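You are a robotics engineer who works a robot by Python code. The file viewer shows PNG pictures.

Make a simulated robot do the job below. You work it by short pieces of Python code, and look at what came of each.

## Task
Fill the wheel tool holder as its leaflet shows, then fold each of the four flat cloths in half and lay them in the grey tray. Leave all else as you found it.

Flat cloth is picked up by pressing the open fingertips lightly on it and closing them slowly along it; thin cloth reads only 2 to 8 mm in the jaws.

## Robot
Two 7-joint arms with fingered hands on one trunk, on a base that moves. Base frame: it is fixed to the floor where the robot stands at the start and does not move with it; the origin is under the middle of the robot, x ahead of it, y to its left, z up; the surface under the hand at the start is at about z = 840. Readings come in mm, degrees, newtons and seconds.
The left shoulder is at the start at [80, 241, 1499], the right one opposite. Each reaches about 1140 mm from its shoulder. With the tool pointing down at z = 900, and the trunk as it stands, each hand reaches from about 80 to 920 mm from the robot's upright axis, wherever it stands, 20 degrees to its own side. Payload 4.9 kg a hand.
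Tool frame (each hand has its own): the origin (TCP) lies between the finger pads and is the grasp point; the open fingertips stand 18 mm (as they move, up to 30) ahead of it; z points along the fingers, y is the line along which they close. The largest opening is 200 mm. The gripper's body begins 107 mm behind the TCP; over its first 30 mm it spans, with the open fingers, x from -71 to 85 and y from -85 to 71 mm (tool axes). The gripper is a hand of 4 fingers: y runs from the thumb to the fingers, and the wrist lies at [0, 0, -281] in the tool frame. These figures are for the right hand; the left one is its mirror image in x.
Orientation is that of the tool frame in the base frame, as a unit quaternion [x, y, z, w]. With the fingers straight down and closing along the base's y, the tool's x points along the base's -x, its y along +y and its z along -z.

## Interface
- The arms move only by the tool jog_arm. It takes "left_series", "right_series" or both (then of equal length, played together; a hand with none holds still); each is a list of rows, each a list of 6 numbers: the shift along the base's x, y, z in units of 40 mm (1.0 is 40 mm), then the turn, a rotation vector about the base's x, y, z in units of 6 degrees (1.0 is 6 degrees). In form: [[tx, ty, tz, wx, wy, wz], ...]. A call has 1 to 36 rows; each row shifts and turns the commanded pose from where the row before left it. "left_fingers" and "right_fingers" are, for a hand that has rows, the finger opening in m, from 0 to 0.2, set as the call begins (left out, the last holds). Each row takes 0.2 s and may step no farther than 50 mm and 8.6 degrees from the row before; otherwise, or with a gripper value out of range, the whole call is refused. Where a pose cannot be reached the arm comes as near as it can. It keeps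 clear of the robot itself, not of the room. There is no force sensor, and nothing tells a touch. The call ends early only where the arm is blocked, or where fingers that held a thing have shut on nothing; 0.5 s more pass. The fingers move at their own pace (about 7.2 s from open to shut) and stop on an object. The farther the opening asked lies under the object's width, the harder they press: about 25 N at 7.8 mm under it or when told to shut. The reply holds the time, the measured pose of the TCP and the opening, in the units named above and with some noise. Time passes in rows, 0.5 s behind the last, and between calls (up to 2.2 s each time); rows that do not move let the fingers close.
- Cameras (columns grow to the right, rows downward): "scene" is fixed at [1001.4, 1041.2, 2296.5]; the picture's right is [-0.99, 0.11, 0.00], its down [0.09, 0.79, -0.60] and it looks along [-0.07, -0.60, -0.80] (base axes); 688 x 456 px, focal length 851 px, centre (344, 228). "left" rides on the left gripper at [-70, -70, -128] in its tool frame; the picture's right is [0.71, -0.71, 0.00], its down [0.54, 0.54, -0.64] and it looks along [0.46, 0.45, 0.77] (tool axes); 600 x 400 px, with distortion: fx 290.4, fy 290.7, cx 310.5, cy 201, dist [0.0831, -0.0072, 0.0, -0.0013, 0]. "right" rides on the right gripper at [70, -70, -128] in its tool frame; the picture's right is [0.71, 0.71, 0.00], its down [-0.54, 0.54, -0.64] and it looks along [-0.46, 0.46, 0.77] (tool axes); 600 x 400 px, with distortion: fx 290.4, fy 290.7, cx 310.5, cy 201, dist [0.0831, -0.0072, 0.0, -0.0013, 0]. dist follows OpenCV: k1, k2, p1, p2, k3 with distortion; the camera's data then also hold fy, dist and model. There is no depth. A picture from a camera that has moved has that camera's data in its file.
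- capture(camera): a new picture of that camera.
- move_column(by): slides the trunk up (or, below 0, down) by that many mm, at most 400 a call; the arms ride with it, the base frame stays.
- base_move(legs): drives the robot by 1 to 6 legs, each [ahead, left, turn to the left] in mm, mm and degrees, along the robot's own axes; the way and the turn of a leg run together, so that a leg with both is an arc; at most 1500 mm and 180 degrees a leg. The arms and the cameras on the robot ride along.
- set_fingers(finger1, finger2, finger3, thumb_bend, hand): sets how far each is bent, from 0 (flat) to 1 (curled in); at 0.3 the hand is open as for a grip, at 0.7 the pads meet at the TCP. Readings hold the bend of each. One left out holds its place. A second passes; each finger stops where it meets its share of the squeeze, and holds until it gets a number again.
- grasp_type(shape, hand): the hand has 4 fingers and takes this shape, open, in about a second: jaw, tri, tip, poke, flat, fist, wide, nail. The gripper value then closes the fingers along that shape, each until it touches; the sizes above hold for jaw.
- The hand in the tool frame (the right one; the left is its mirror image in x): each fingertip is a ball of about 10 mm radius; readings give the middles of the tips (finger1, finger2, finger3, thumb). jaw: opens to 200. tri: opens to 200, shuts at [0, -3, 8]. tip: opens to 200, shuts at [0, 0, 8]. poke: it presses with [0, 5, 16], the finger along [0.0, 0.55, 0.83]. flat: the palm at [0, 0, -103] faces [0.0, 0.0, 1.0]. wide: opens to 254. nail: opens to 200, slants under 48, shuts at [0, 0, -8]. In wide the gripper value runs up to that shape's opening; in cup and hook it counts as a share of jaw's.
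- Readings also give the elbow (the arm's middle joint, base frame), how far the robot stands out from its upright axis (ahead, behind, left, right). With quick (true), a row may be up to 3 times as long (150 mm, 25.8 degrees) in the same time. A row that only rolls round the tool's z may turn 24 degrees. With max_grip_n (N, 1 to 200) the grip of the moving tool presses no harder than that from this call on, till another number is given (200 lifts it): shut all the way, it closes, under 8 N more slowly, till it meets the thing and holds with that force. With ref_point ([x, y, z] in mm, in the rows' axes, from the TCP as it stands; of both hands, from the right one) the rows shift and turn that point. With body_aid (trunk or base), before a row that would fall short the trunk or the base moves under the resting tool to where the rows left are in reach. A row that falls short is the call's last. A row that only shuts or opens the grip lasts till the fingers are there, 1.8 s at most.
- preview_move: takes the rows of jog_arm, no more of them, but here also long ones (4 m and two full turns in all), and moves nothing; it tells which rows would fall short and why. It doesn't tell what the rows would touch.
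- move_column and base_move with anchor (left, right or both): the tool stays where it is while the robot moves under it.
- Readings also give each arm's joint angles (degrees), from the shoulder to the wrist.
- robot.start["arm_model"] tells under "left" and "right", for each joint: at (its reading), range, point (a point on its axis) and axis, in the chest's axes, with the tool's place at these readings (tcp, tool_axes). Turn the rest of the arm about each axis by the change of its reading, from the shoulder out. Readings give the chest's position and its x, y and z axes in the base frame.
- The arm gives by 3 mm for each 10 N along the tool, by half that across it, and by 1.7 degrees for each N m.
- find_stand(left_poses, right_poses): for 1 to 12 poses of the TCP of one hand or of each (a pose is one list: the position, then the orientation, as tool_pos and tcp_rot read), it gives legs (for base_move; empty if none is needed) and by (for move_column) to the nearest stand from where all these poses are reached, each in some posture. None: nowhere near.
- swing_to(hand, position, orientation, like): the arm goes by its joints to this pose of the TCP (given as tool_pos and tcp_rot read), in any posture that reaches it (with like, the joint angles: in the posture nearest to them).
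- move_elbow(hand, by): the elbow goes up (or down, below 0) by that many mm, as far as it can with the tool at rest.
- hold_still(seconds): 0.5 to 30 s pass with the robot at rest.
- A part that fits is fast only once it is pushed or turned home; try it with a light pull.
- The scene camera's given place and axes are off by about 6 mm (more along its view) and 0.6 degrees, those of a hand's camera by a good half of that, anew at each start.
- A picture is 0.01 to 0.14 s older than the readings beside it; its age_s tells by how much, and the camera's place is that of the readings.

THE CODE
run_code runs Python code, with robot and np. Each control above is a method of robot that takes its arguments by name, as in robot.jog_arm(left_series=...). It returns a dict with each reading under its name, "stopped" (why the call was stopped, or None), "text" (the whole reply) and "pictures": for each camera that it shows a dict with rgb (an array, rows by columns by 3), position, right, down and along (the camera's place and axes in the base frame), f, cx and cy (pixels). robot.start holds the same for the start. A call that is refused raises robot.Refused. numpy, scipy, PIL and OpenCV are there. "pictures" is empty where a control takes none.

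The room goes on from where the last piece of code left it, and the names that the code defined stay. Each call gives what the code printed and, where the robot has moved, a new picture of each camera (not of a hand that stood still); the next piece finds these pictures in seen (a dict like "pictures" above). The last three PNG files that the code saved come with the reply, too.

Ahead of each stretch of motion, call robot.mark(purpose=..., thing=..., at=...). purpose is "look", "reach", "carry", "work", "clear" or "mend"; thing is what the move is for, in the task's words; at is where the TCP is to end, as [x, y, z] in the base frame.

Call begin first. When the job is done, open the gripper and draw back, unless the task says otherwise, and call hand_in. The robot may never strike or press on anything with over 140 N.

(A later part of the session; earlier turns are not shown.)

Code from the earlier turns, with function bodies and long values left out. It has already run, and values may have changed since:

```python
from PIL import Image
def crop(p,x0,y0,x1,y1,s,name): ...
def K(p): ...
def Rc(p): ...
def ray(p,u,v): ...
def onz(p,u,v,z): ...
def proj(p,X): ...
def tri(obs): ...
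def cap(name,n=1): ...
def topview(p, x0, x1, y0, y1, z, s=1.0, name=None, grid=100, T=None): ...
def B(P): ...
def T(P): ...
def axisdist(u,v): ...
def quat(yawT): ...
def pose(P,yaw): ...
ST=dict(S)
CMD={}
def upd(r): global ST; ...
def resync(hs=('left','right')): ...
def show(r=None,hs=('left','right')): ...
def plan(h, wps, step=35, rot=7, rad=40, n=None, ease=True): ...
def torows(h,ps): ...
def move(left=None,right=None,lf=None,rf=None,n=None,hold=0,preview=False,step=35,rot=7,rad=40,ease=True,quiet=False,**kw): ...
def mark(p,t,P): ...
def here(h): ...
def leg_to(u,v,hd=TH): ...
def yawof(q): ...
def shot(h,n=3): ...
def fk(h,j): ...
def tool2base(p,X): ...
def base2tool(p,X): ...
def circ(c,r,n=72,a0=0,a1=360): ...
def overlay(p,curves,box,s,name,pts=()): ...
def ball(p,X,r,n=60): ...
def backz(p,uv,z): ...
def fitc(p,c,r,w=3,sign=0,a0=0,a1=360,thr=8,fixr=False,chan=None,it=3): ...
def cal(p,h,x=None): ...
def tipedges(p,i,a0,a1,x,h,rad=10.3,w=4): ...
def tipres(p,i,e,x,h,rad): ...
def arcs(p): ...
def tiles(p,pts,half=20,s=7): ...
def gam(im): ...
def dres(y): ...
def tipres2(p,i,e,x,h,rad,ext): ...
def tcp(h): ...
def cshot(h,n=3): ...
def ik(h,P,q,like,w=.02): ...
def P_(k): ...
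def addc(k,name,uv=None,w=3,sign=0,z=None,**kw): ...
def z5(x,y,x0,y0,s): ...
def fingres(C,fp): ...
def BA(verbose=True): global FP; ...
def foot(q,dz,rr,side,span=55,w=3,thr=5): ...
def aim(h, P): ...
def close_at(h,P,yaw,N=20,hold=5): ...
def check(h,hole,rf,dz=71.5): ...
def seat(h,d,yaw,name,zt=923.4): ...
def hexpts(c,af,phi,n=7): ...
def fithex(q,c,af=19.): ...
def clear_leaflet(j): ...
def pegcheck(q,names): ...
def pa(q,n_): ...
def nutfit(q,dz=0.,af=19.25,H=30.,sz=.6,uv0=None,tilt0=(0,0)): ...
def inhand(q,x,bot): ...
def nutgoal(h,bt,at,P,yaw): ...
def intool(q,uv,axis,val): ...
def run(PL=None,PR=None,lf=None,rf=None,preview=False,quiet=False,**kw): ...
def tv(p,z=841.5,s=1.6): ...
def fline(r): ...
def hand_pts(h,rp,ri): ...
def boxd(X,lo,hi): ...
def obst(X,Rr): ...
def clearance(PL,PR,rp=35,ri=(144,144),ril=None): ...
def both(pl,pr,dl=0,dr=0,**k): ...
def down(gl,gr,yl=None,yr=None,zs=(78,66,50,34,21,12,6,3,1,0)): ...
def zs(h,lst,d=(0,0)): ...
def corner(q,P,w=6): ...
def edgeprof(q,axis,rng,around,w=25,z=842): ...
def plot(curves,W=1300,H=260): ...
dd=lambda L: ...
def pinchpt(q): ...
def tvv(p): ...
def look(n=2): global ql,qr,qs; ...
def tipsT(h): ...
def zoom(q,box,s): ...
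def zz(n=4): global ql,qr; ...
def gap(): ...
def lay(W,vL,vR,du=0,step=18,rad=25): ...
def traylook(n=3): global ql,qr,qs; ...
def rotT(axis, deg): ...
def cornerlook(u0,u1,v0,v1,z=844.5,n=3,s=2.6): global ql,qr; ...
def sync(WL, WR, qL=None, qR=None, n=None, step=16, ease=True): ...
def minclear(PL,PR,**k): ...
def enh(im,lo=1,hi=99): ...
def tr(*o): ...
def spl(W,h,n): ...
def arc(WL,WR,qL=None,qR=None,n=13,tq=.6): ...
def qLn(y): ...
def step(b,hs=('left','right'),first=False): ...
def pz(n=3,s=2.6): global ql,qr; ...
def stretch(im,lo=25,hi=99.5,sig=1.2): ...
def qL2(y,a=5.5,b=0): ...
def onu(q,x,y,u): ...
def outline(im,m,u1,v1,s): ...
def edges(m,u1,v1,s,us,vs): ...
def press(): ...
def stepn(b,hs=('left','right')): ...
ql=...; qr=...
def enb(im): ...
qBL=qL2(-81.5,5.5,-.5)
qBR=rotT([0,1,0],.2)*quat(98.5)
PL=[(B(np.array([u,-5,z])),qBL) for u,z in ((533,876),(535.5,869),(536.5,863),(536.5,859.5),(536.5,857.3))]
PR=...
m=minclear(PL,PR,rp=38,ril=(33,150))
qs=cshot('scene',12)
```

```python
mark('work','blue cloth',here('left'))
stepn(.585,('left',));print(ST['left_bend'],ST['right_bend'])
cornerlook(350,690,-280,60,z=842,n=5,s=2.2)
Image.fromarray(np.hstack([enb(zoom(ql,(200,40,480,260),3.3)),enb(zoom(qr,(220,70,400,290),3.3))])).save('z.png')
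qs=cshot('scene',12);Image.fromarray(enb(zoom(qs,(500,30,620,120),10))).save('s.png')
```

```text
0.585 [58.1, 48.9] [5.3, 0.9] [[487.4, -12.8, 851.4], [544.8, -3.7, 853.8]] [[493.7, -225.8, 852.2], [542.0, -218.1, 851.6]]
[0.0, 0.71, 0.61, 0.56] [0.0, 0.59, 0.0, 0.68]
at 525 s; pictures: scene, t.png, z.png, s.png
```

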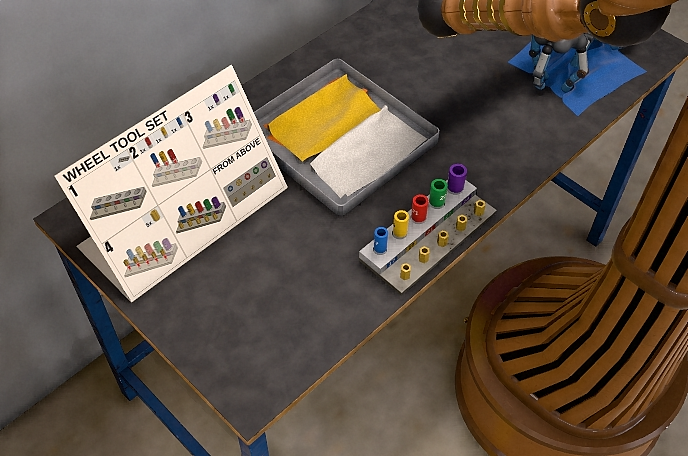

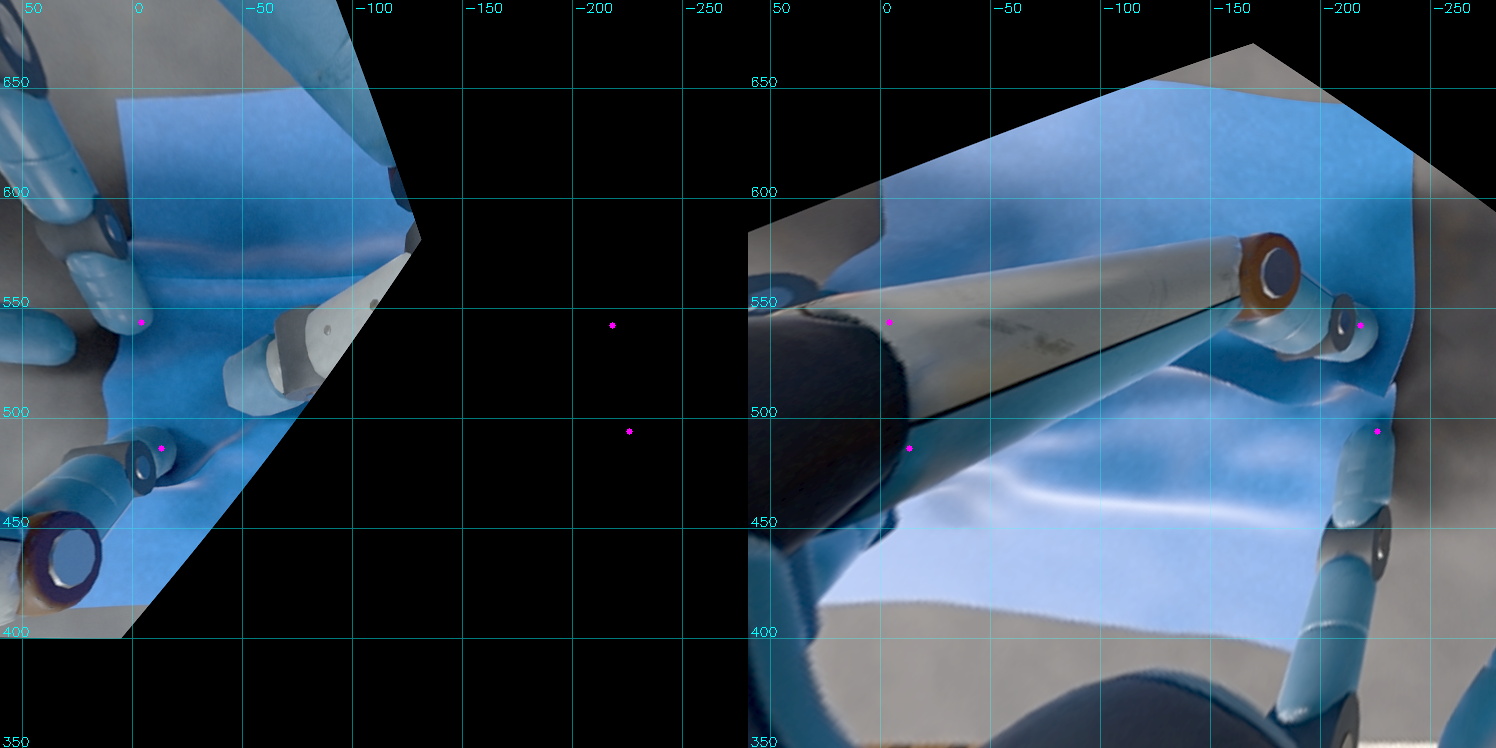

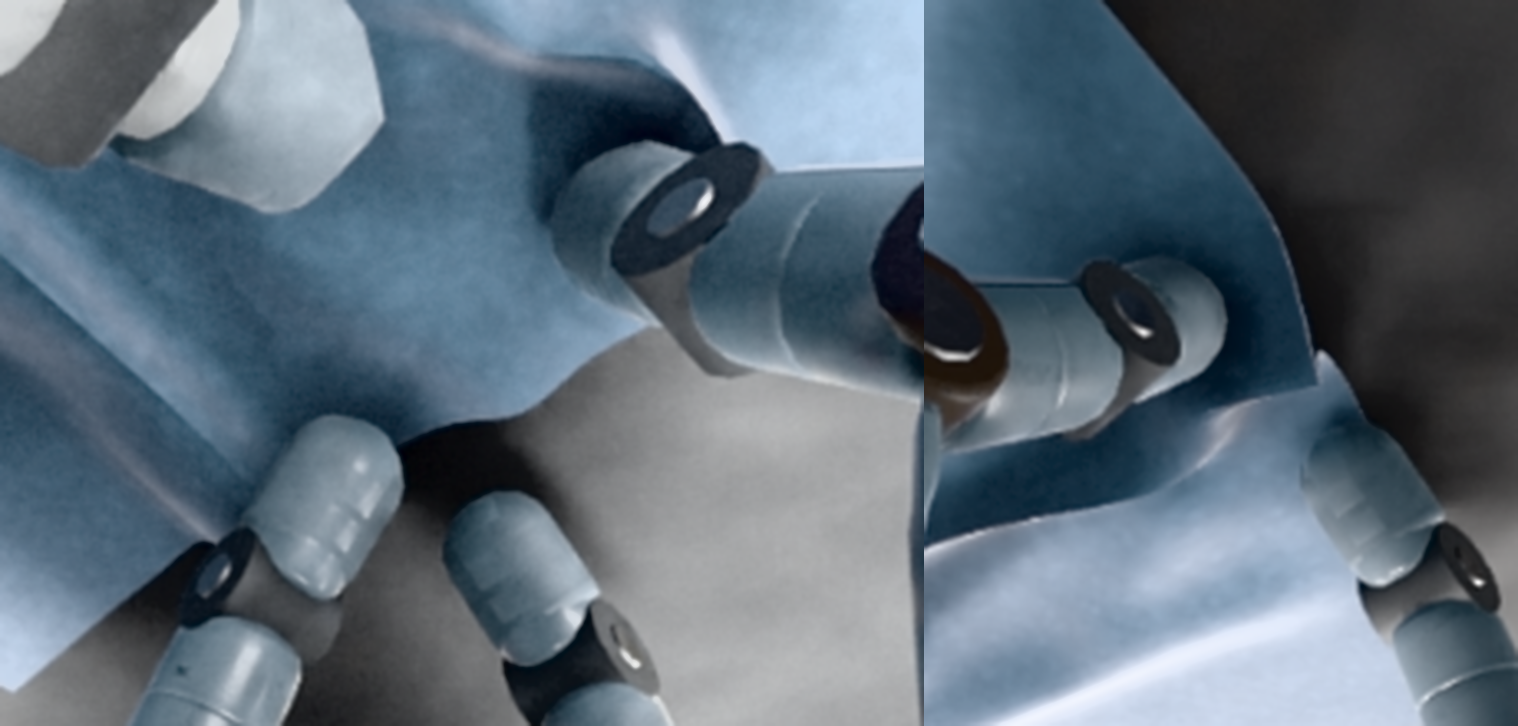

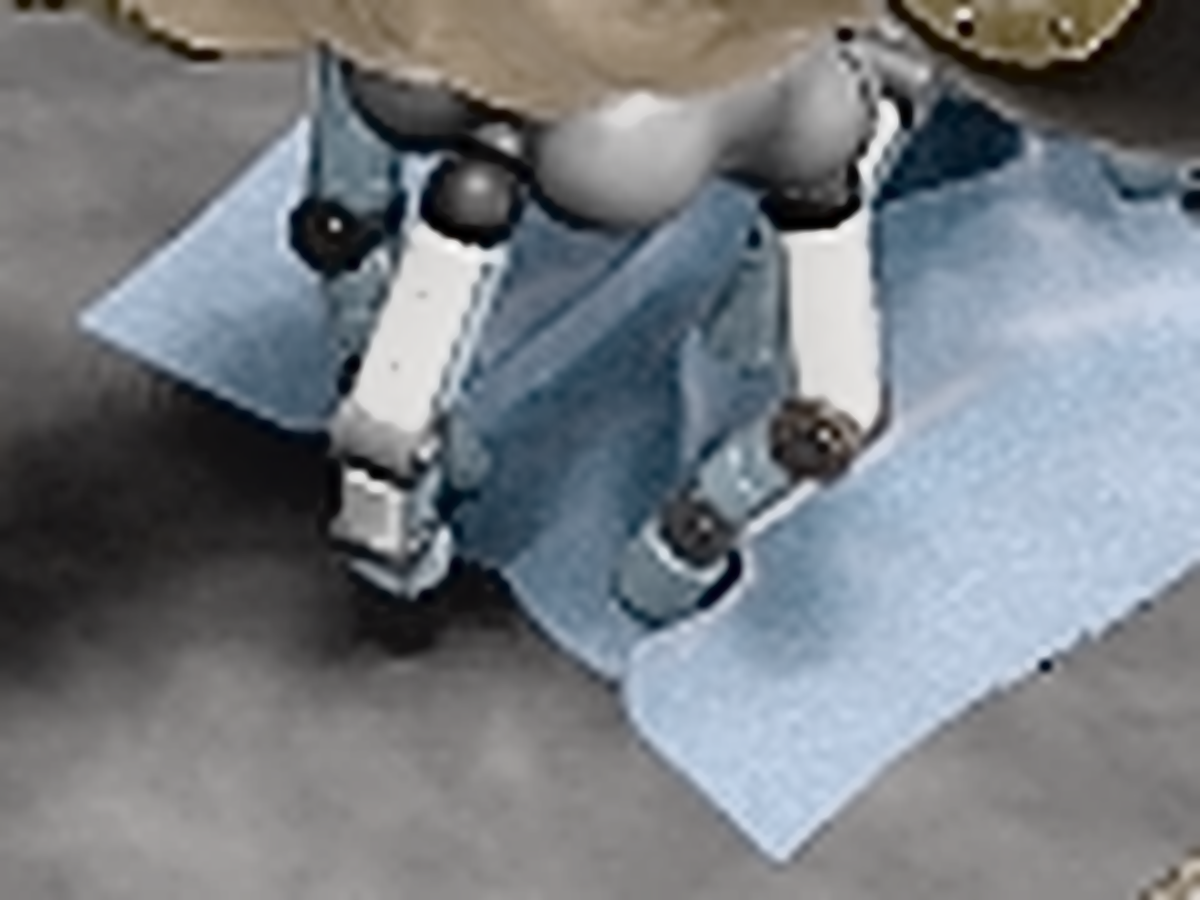

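```python
stepn(.668,('right',))
qBL=qL2(-81.5,5.5,.7)
run([(B(np.array([536.5,-5,857.])),qL2(-81.5,5.5,.1)),(B(np.array([536.5,-5,857.8])),qBL)],None,quiet=True)
print(gap(),press(),tipsT('left')[[3,1]].tolist(),tipsT('right')[[1,3]].tolist(),ST['left_bend'],ST['right_bend'])
cornerlook(350,690,-280,60,z=842,n=5,s=2.2)
Image.fromarray(np.hstack([enb(zoom(ql,(200,40,480,260),3.3)),enb(zoom(qr,(220,70,400,290),3.3))])).save('z.png')
qs=cshot('scene',12);Image.fromarray(enb(zoom(qs,(500,30,620,120),10))).save('s.png')
```

```text
0.668 [58.1, 49.6] [5.4, 4.0] [[487.4, -12.8, 851.5], [544.7, -3.7, 853.9]] [[493.7, -224.9, 851.0], [542.8, -218.9, 854.1]]
[57.7, 48.0] [4.1, 4.3] [[487.7, -12.3, 851.3], [544.7, -3.8, 854.0]] [[494.8, -225.4, 851.6], [542.3, -219.2, 854.3]] [0.0, 0.71, 0.61, 0.57] [0.0, 0.6, 0.0, 0.68]
at 527 s; pictures: scene, right, t.png, z.png, s.png
```

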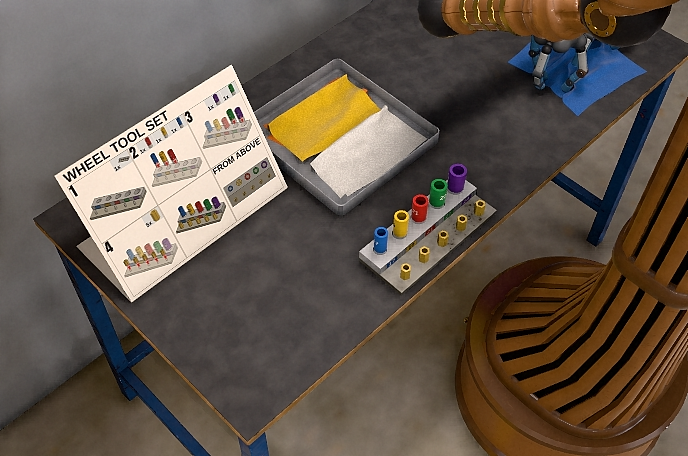

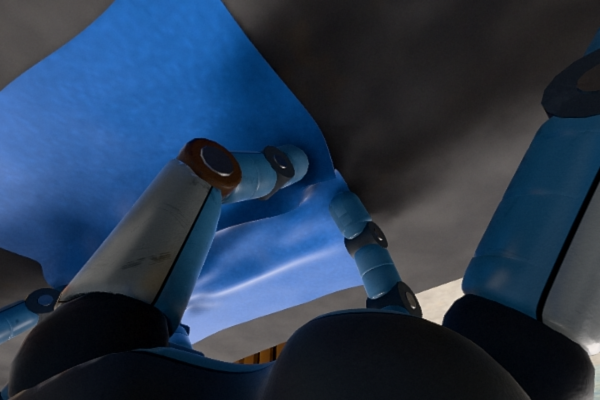

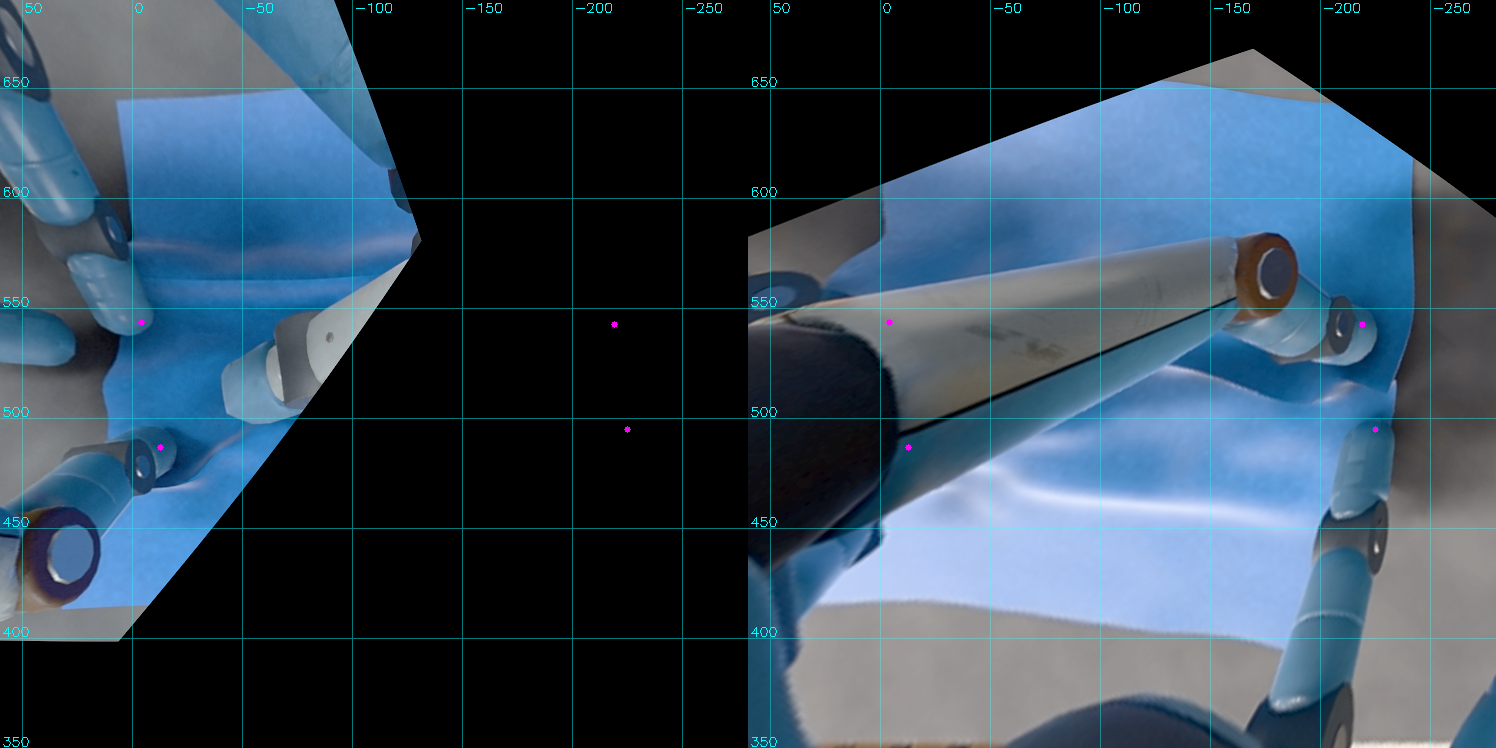

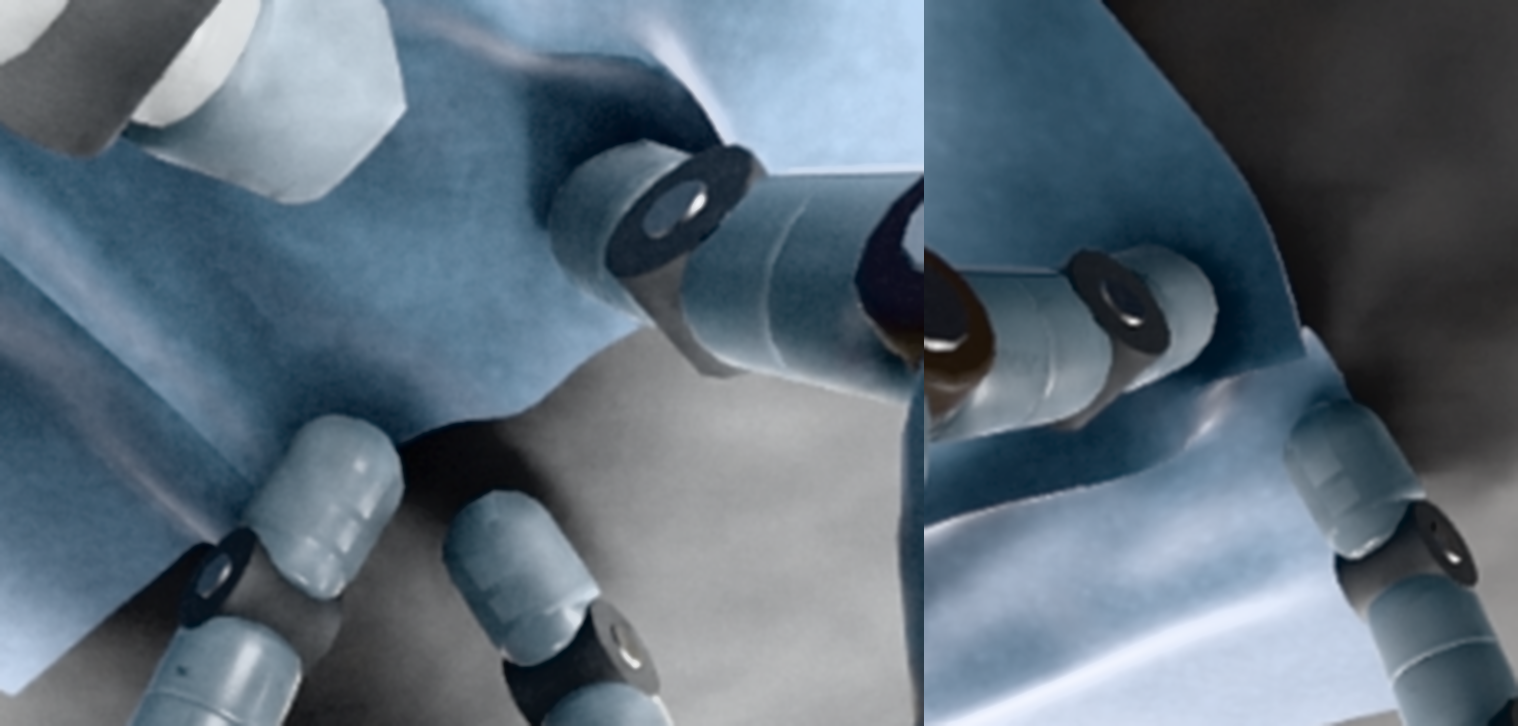

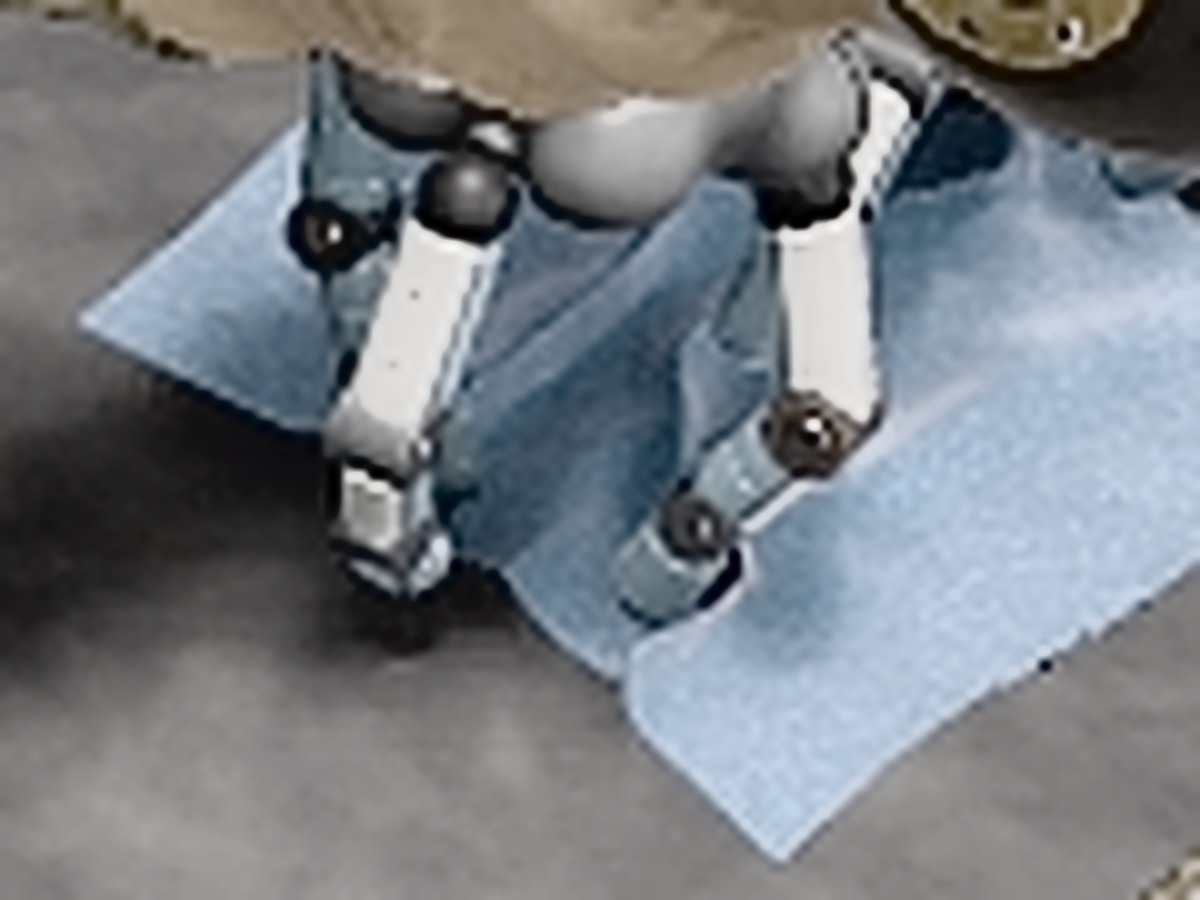

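```python
bs=(1.4,2.1,2.8,3.4,3.9)
PL=[(B(np.array([536.5,-5,857.8])),qL2(-81.5,5.5,b)) for b in bs];PR=zs('right',[.8,1.6,2.3,2.9,3.4])
m=minclear(PL,PR,rp=38,ril=(33,150))
if m>=3:
    run(PL,PR,quiet=True)
    print(gap(),press(),tipsT('left')[[3,1]].tolist(),tipsT('right')[[1,3]].tolist(),ST['left_bend'],ST['right_bend'])
    cornerlook(350,690,-280,60,z=842,n=5,s=2.2)
    Image.fromarray(np.hstack([enb(zoom(ql,(200,40,480,260),3.3)),enb(zoom(qr,(220,70,400,290),3.3))])).save('z.png')
    qs=cshot('scene',12);Image.fromarray(enb(zoom(qs,(500,30,620,120),10))).save('s.png')
```

```text
{'hands': (14, 0)}
[55.8, 34.0] [3.4, -0.1] [[489.4, -11.5, 850.6], [544.6, -4.0, 852.9]] [[511.4, -222.7, 853.6], [545.2, -218.7, 853.5]] [0.0, 0.71, 0.61, 0.6] [0.0, 0.66, 0.0, 0.68]
at 528 s; pictures: scene, left, t.png, z.png, s.png
```

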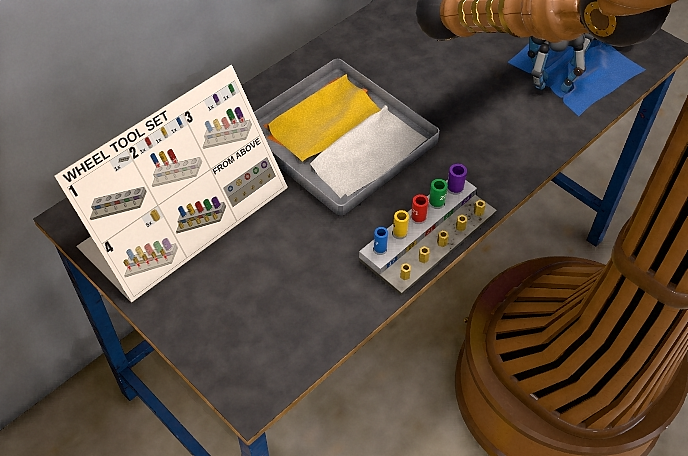

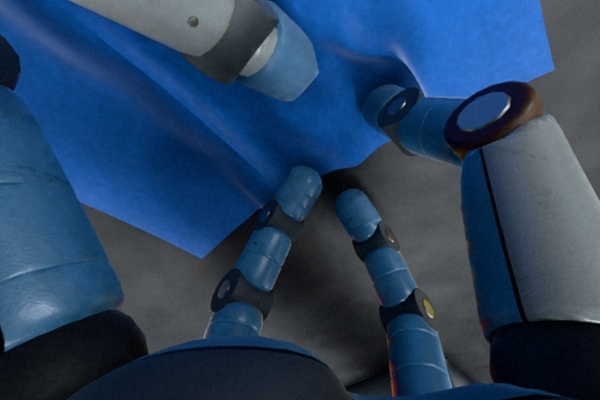

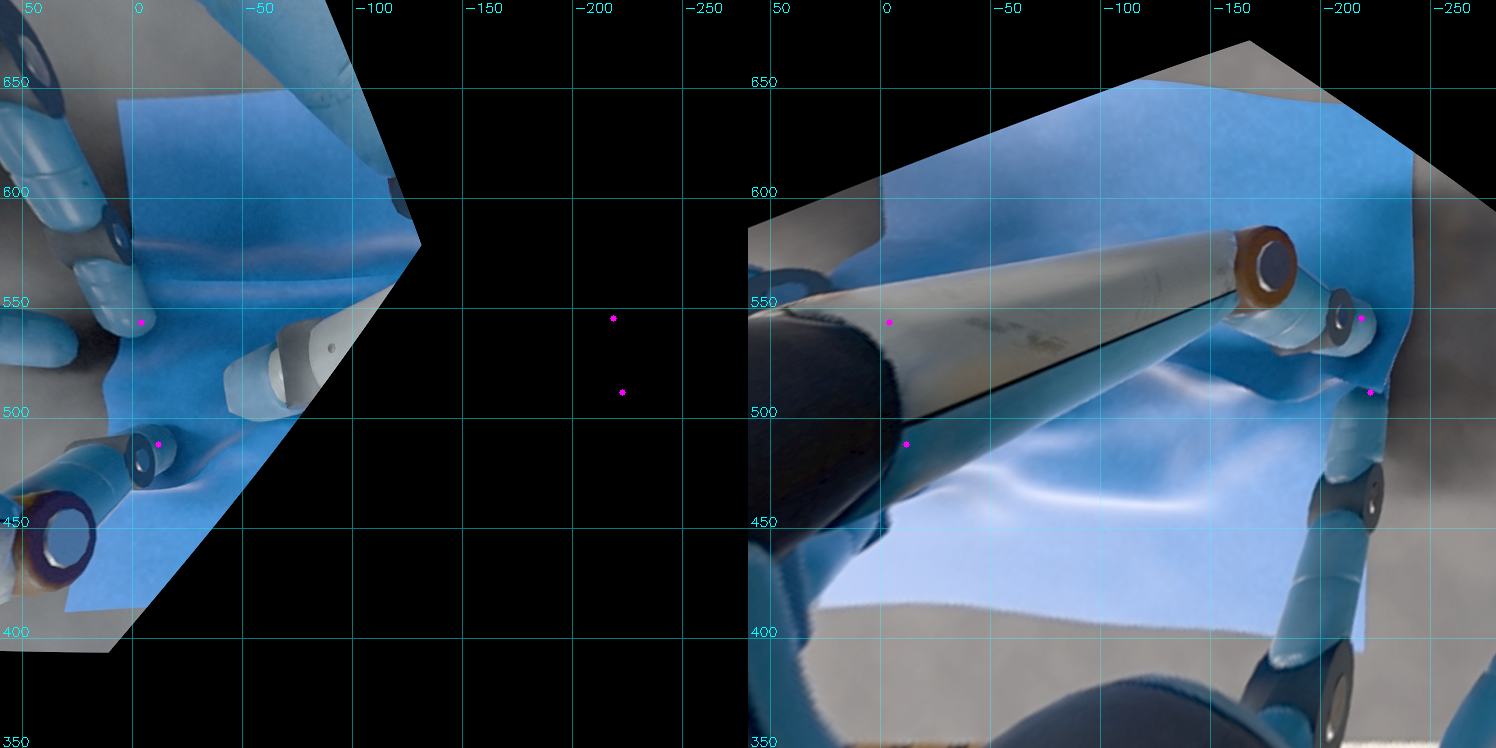

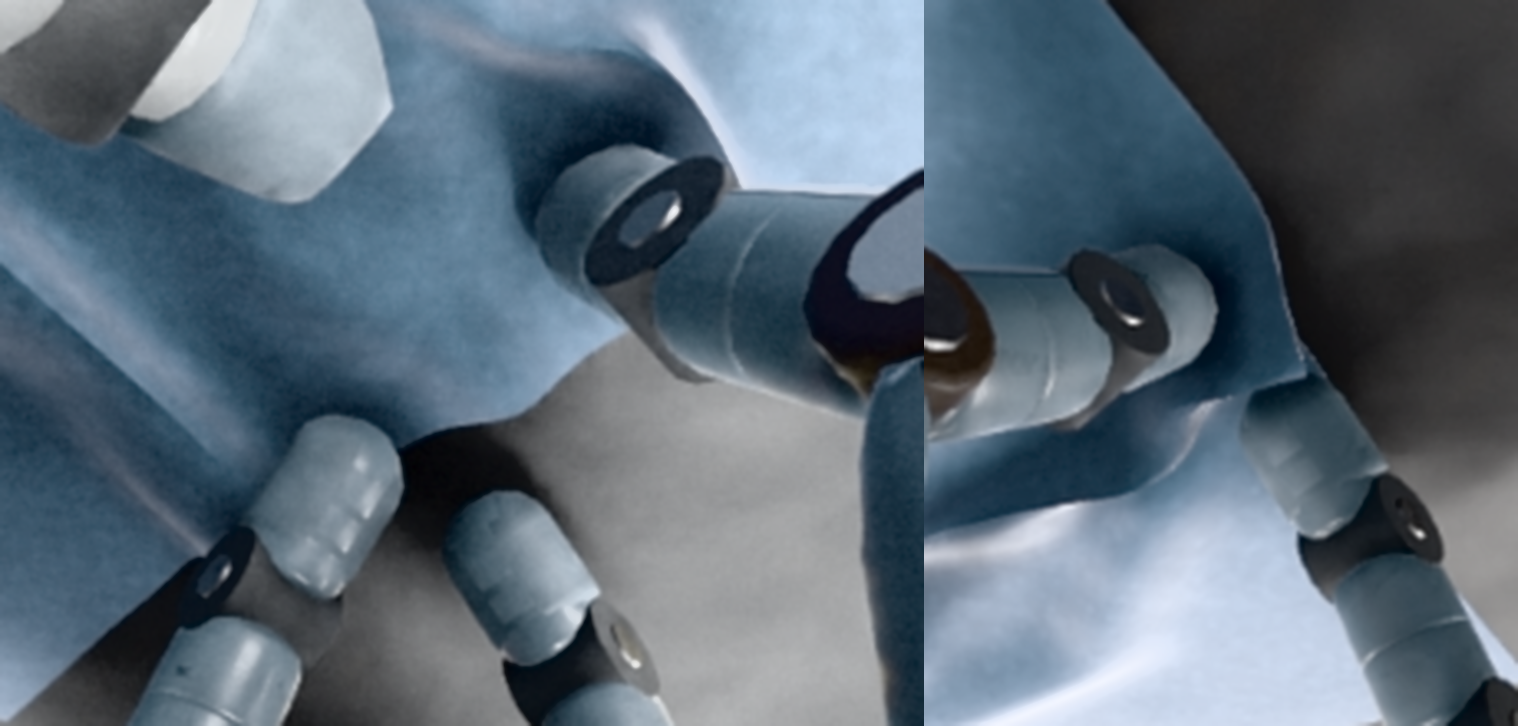

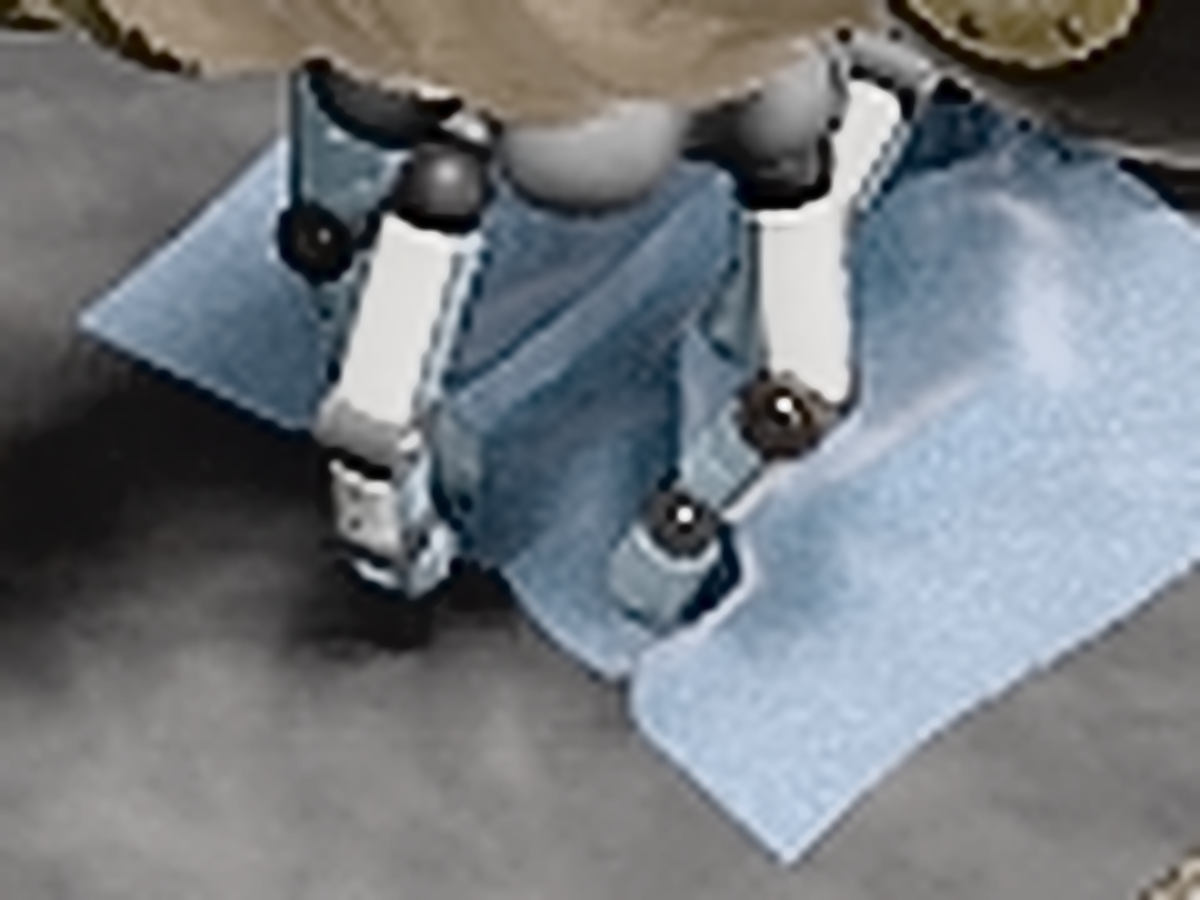

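```python
us=(534,531,528,525,522.5);bs=(3.6,3.1,2.6,2.1,1.7)
PL=[(B(np.array([u,-5+(u-536.5)*.12,857.3])),qL2(-81.5,5.5,b)) for u,b in zip(us,bs)]
r0=here('right');PR=[(B(r0+[du,0,dz]),CMD['right'][1]) for du,dz in ((-1,-.5),(-2,-1),(-3,-1.5),(-4,-2),(-4,-2.3))]
m=minclear(PL,PR,rp=38,ril=(33,150))
if m>=3:
    run(PL,PR,quiet=True)
    print(gap(),press(),tipsT('left')[[3,1]].tolist(),tipsT('right')[[1,3]].tolist(),ST['left_bend'],ST['right_bend'])
    cornerlook(350,690,-280,60,z=842,n=5,s=2.2)
    Image.fromarray(np.hstack([enb(zoom(ql,(200,40,480,260),3.3)),enb(zoom(qr,(220,70,400,290),3.3))])).save('z.png')
    qs=cshot('scene',12);Image.fromarray(enb(zoom(qs,(500,30,620,120),10))).save('s.png')
```

```text
{'hands': (4, 4)}
[46.9, 34.0] [4.7, 0.6] [[486.9, -12.0, 851.5], [533.2, -5.1, 854.0]] [[508.1, -222.9, 851.9], [541.9, -218.9, 852.0]] [0.0, 0.71, 0.61, 0.61] [0.0, 0.66, 0.0, 0.68]
at 530 s; pictures: scene, left, t.png, z.png, s.png
```

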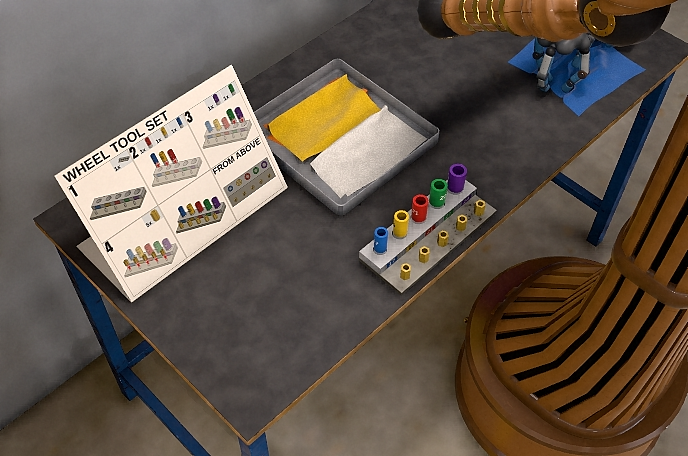

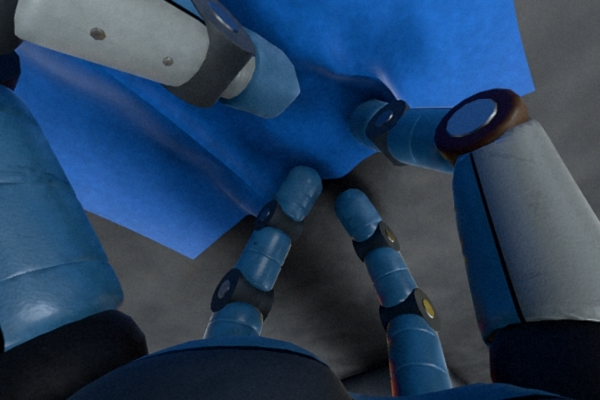

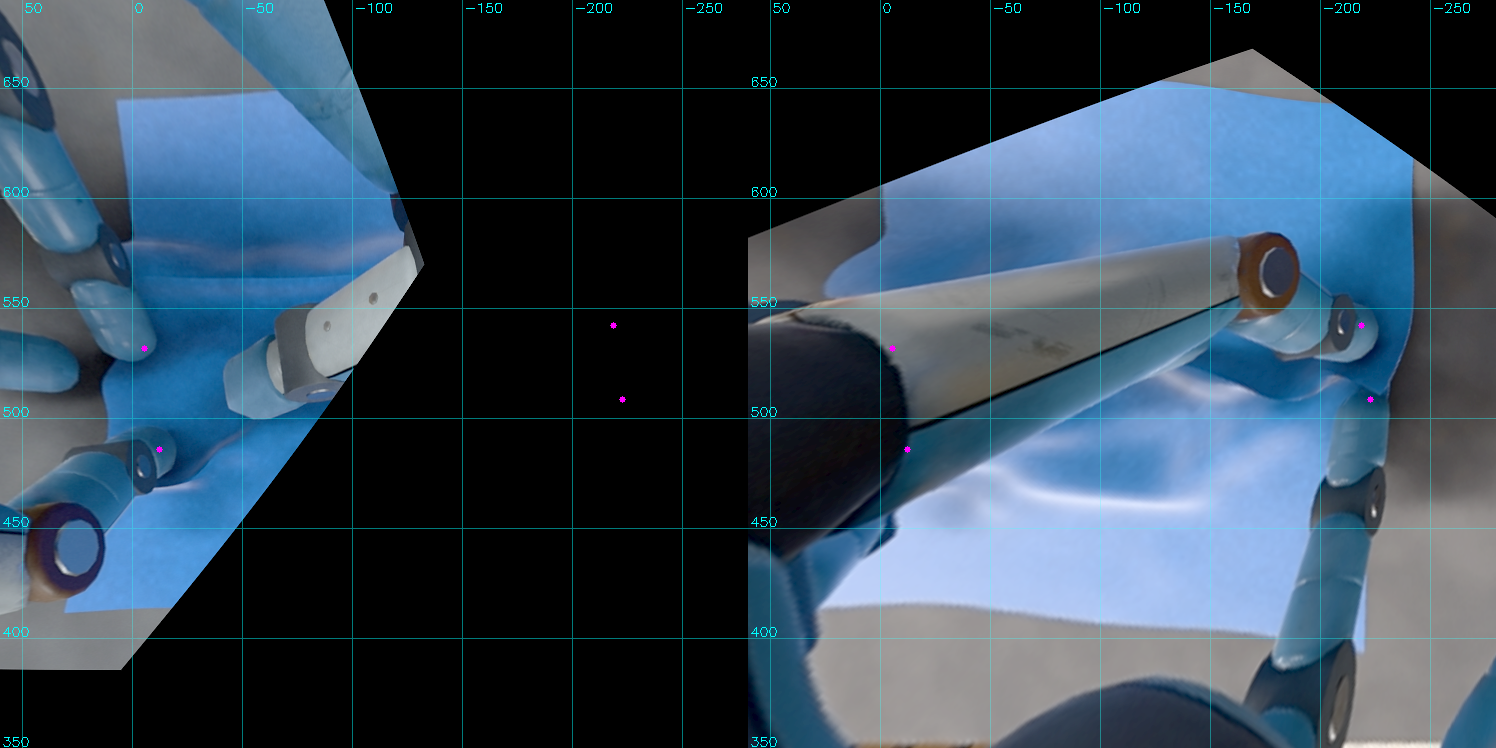

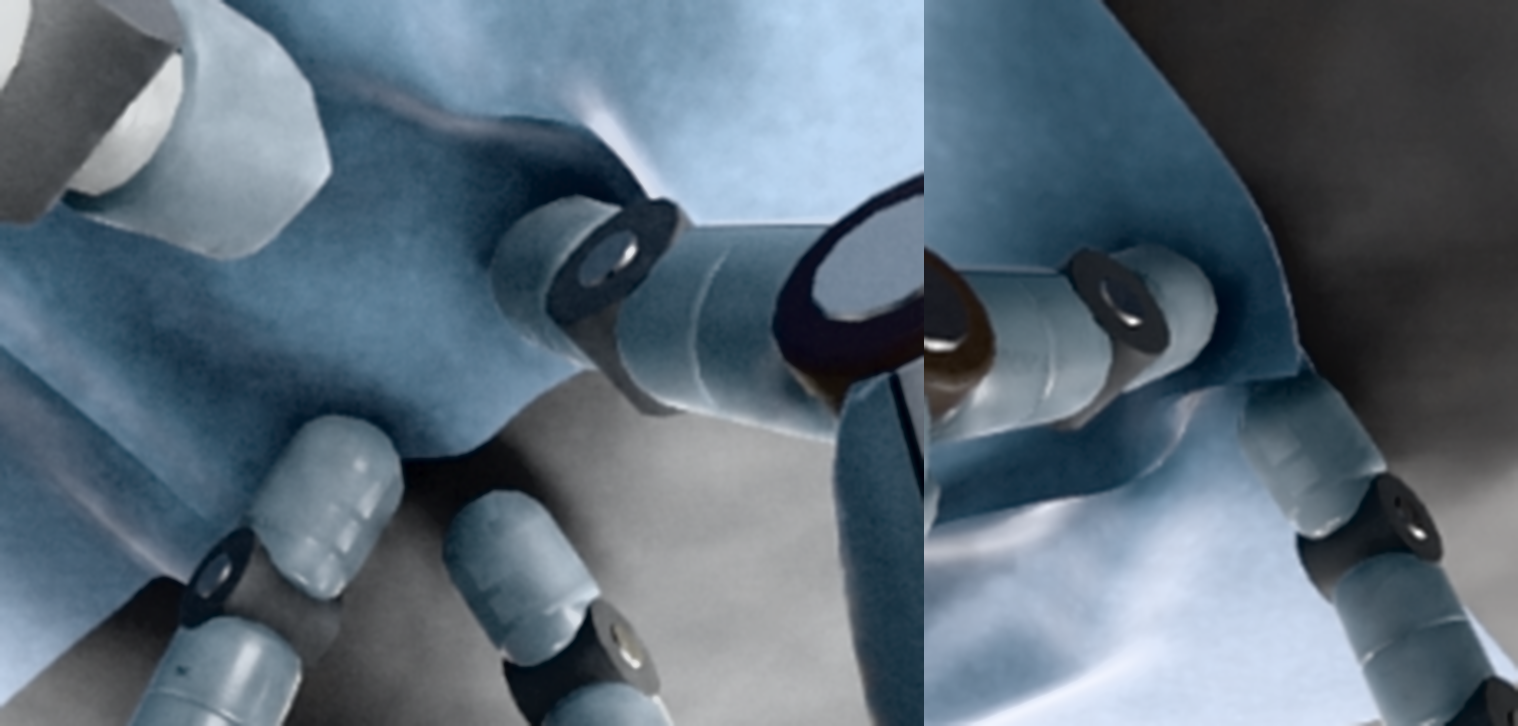

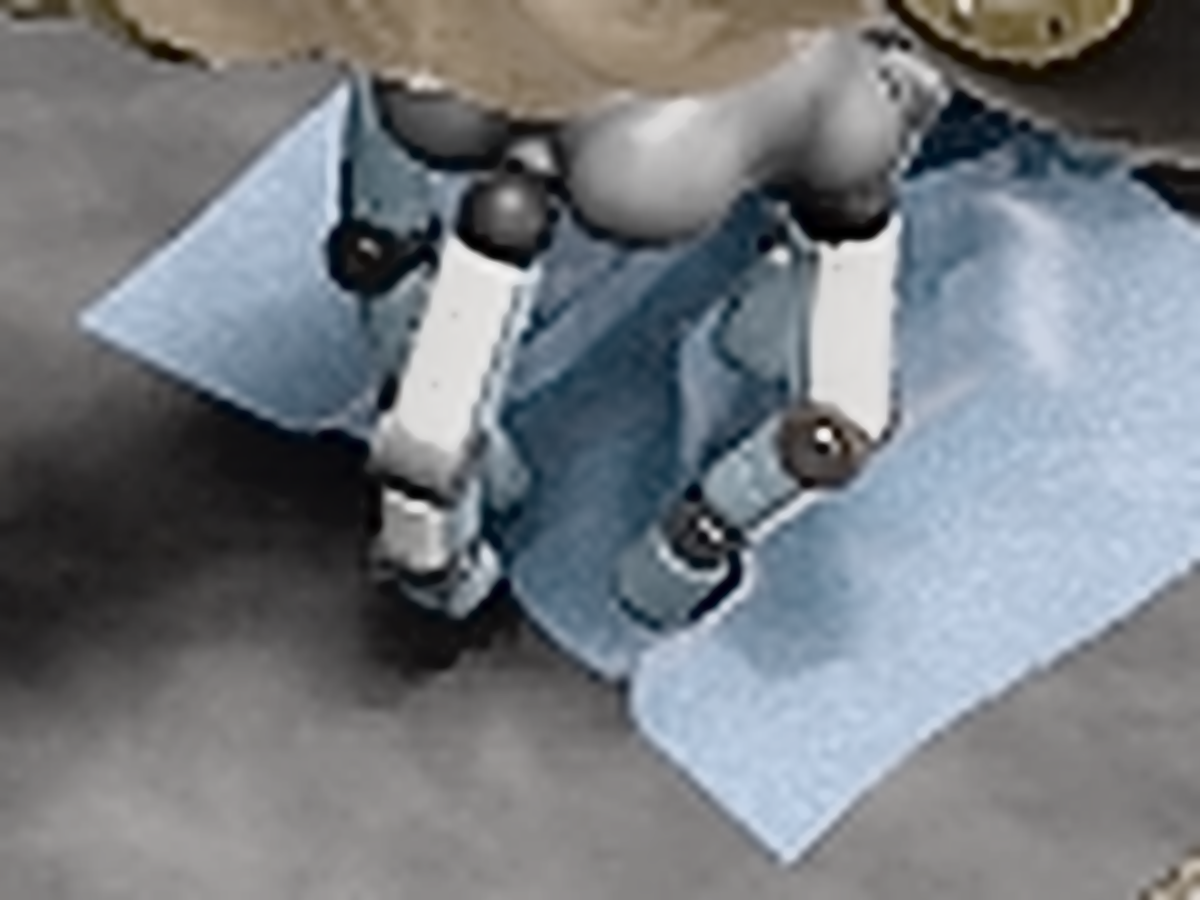

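```python
import inspect
show()
print(CMD)
```

```text
left T [525.8  -7.6 862. ] cmd [522.5  -6.7 857.3] yaw/tilt [-81.3   5.8] open 142.6 elbow [ 584.8  371.7 1240. ] j [-2.8, 56.1, -103.4, 91.5, 58.9, -83.9, 109.8]
   tips [[-149.6, 0.3, -17.5], [0.6, 8.0, 7.8], [32.2, 0.4, 7.5], [0.4, -38.7, 12.1]] [0.0, 0.71, 0.61, 0.61]
right T [ 527.4 -220.4  859.6] cmd [ 528. -222.  859.] yaw/tilt [98.4  0.1] open 141.5 elbow [ 305.8 -477.5 1381. ] j [82.3, 78.9, -137.9, 121.2, 50.4, -58.5, -133.1]
   tips [[153.2, 0.1, -19.8], [-0.4, 19.4, 7.7], [-153.6, 0.2, -20.7], [0.6, -14.6, 7.6]] [0.0, 0.66, 0.0, 0.68]
{'left': (array([ 316.4, -415.8,  857.3]), Rotation.from_matrix(array([[ 0.7,  0.7,  0. ],
                            [ 0.7, -0.7,  0.1],
                            [ 0.1, -0. , -1. ]]))), 'right': (array([ 150.1, -552.7,  859. ]), Rotation.from_matrix(array([[-0.7, -0.7, -0. ],
                            [-0.7,  0.7,  0. ],
                            [-0. ,  0. , -1. ]])))}
at 530 s; pictures: none, as the robot has not moved
```

```python
im=pz(3,2.6);Image.fromarray(im).save('a.png')
cornerlook(350,690,-280,60,z=842,n=3,s=2.2)
qs=cshot('scene',3)
Image.fromarray(np.hstack([gam(ql['rgb']),gam(qr['rgb'])])).save('s.png')
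print(press(),gap(),tipsT('left'),tipsT('right'))
```

```text
[4.7, 0.6] [46.9, 34.0] [[ 549.  -156.4  865.3]
 [ 533.2   -5.1  854. ]
 [ 521.    24.8  857.6]
 [ 486.9  -12.   851.5]] [[ 549.7 -372.   879.3]
 [ 508.1 -222.9  851.9]
 [ 504.8  -68.5  880.4]
 [ 541.9 -218.9  852. ]]
at 530 s; pictures: a.png, t.png, s.png
```

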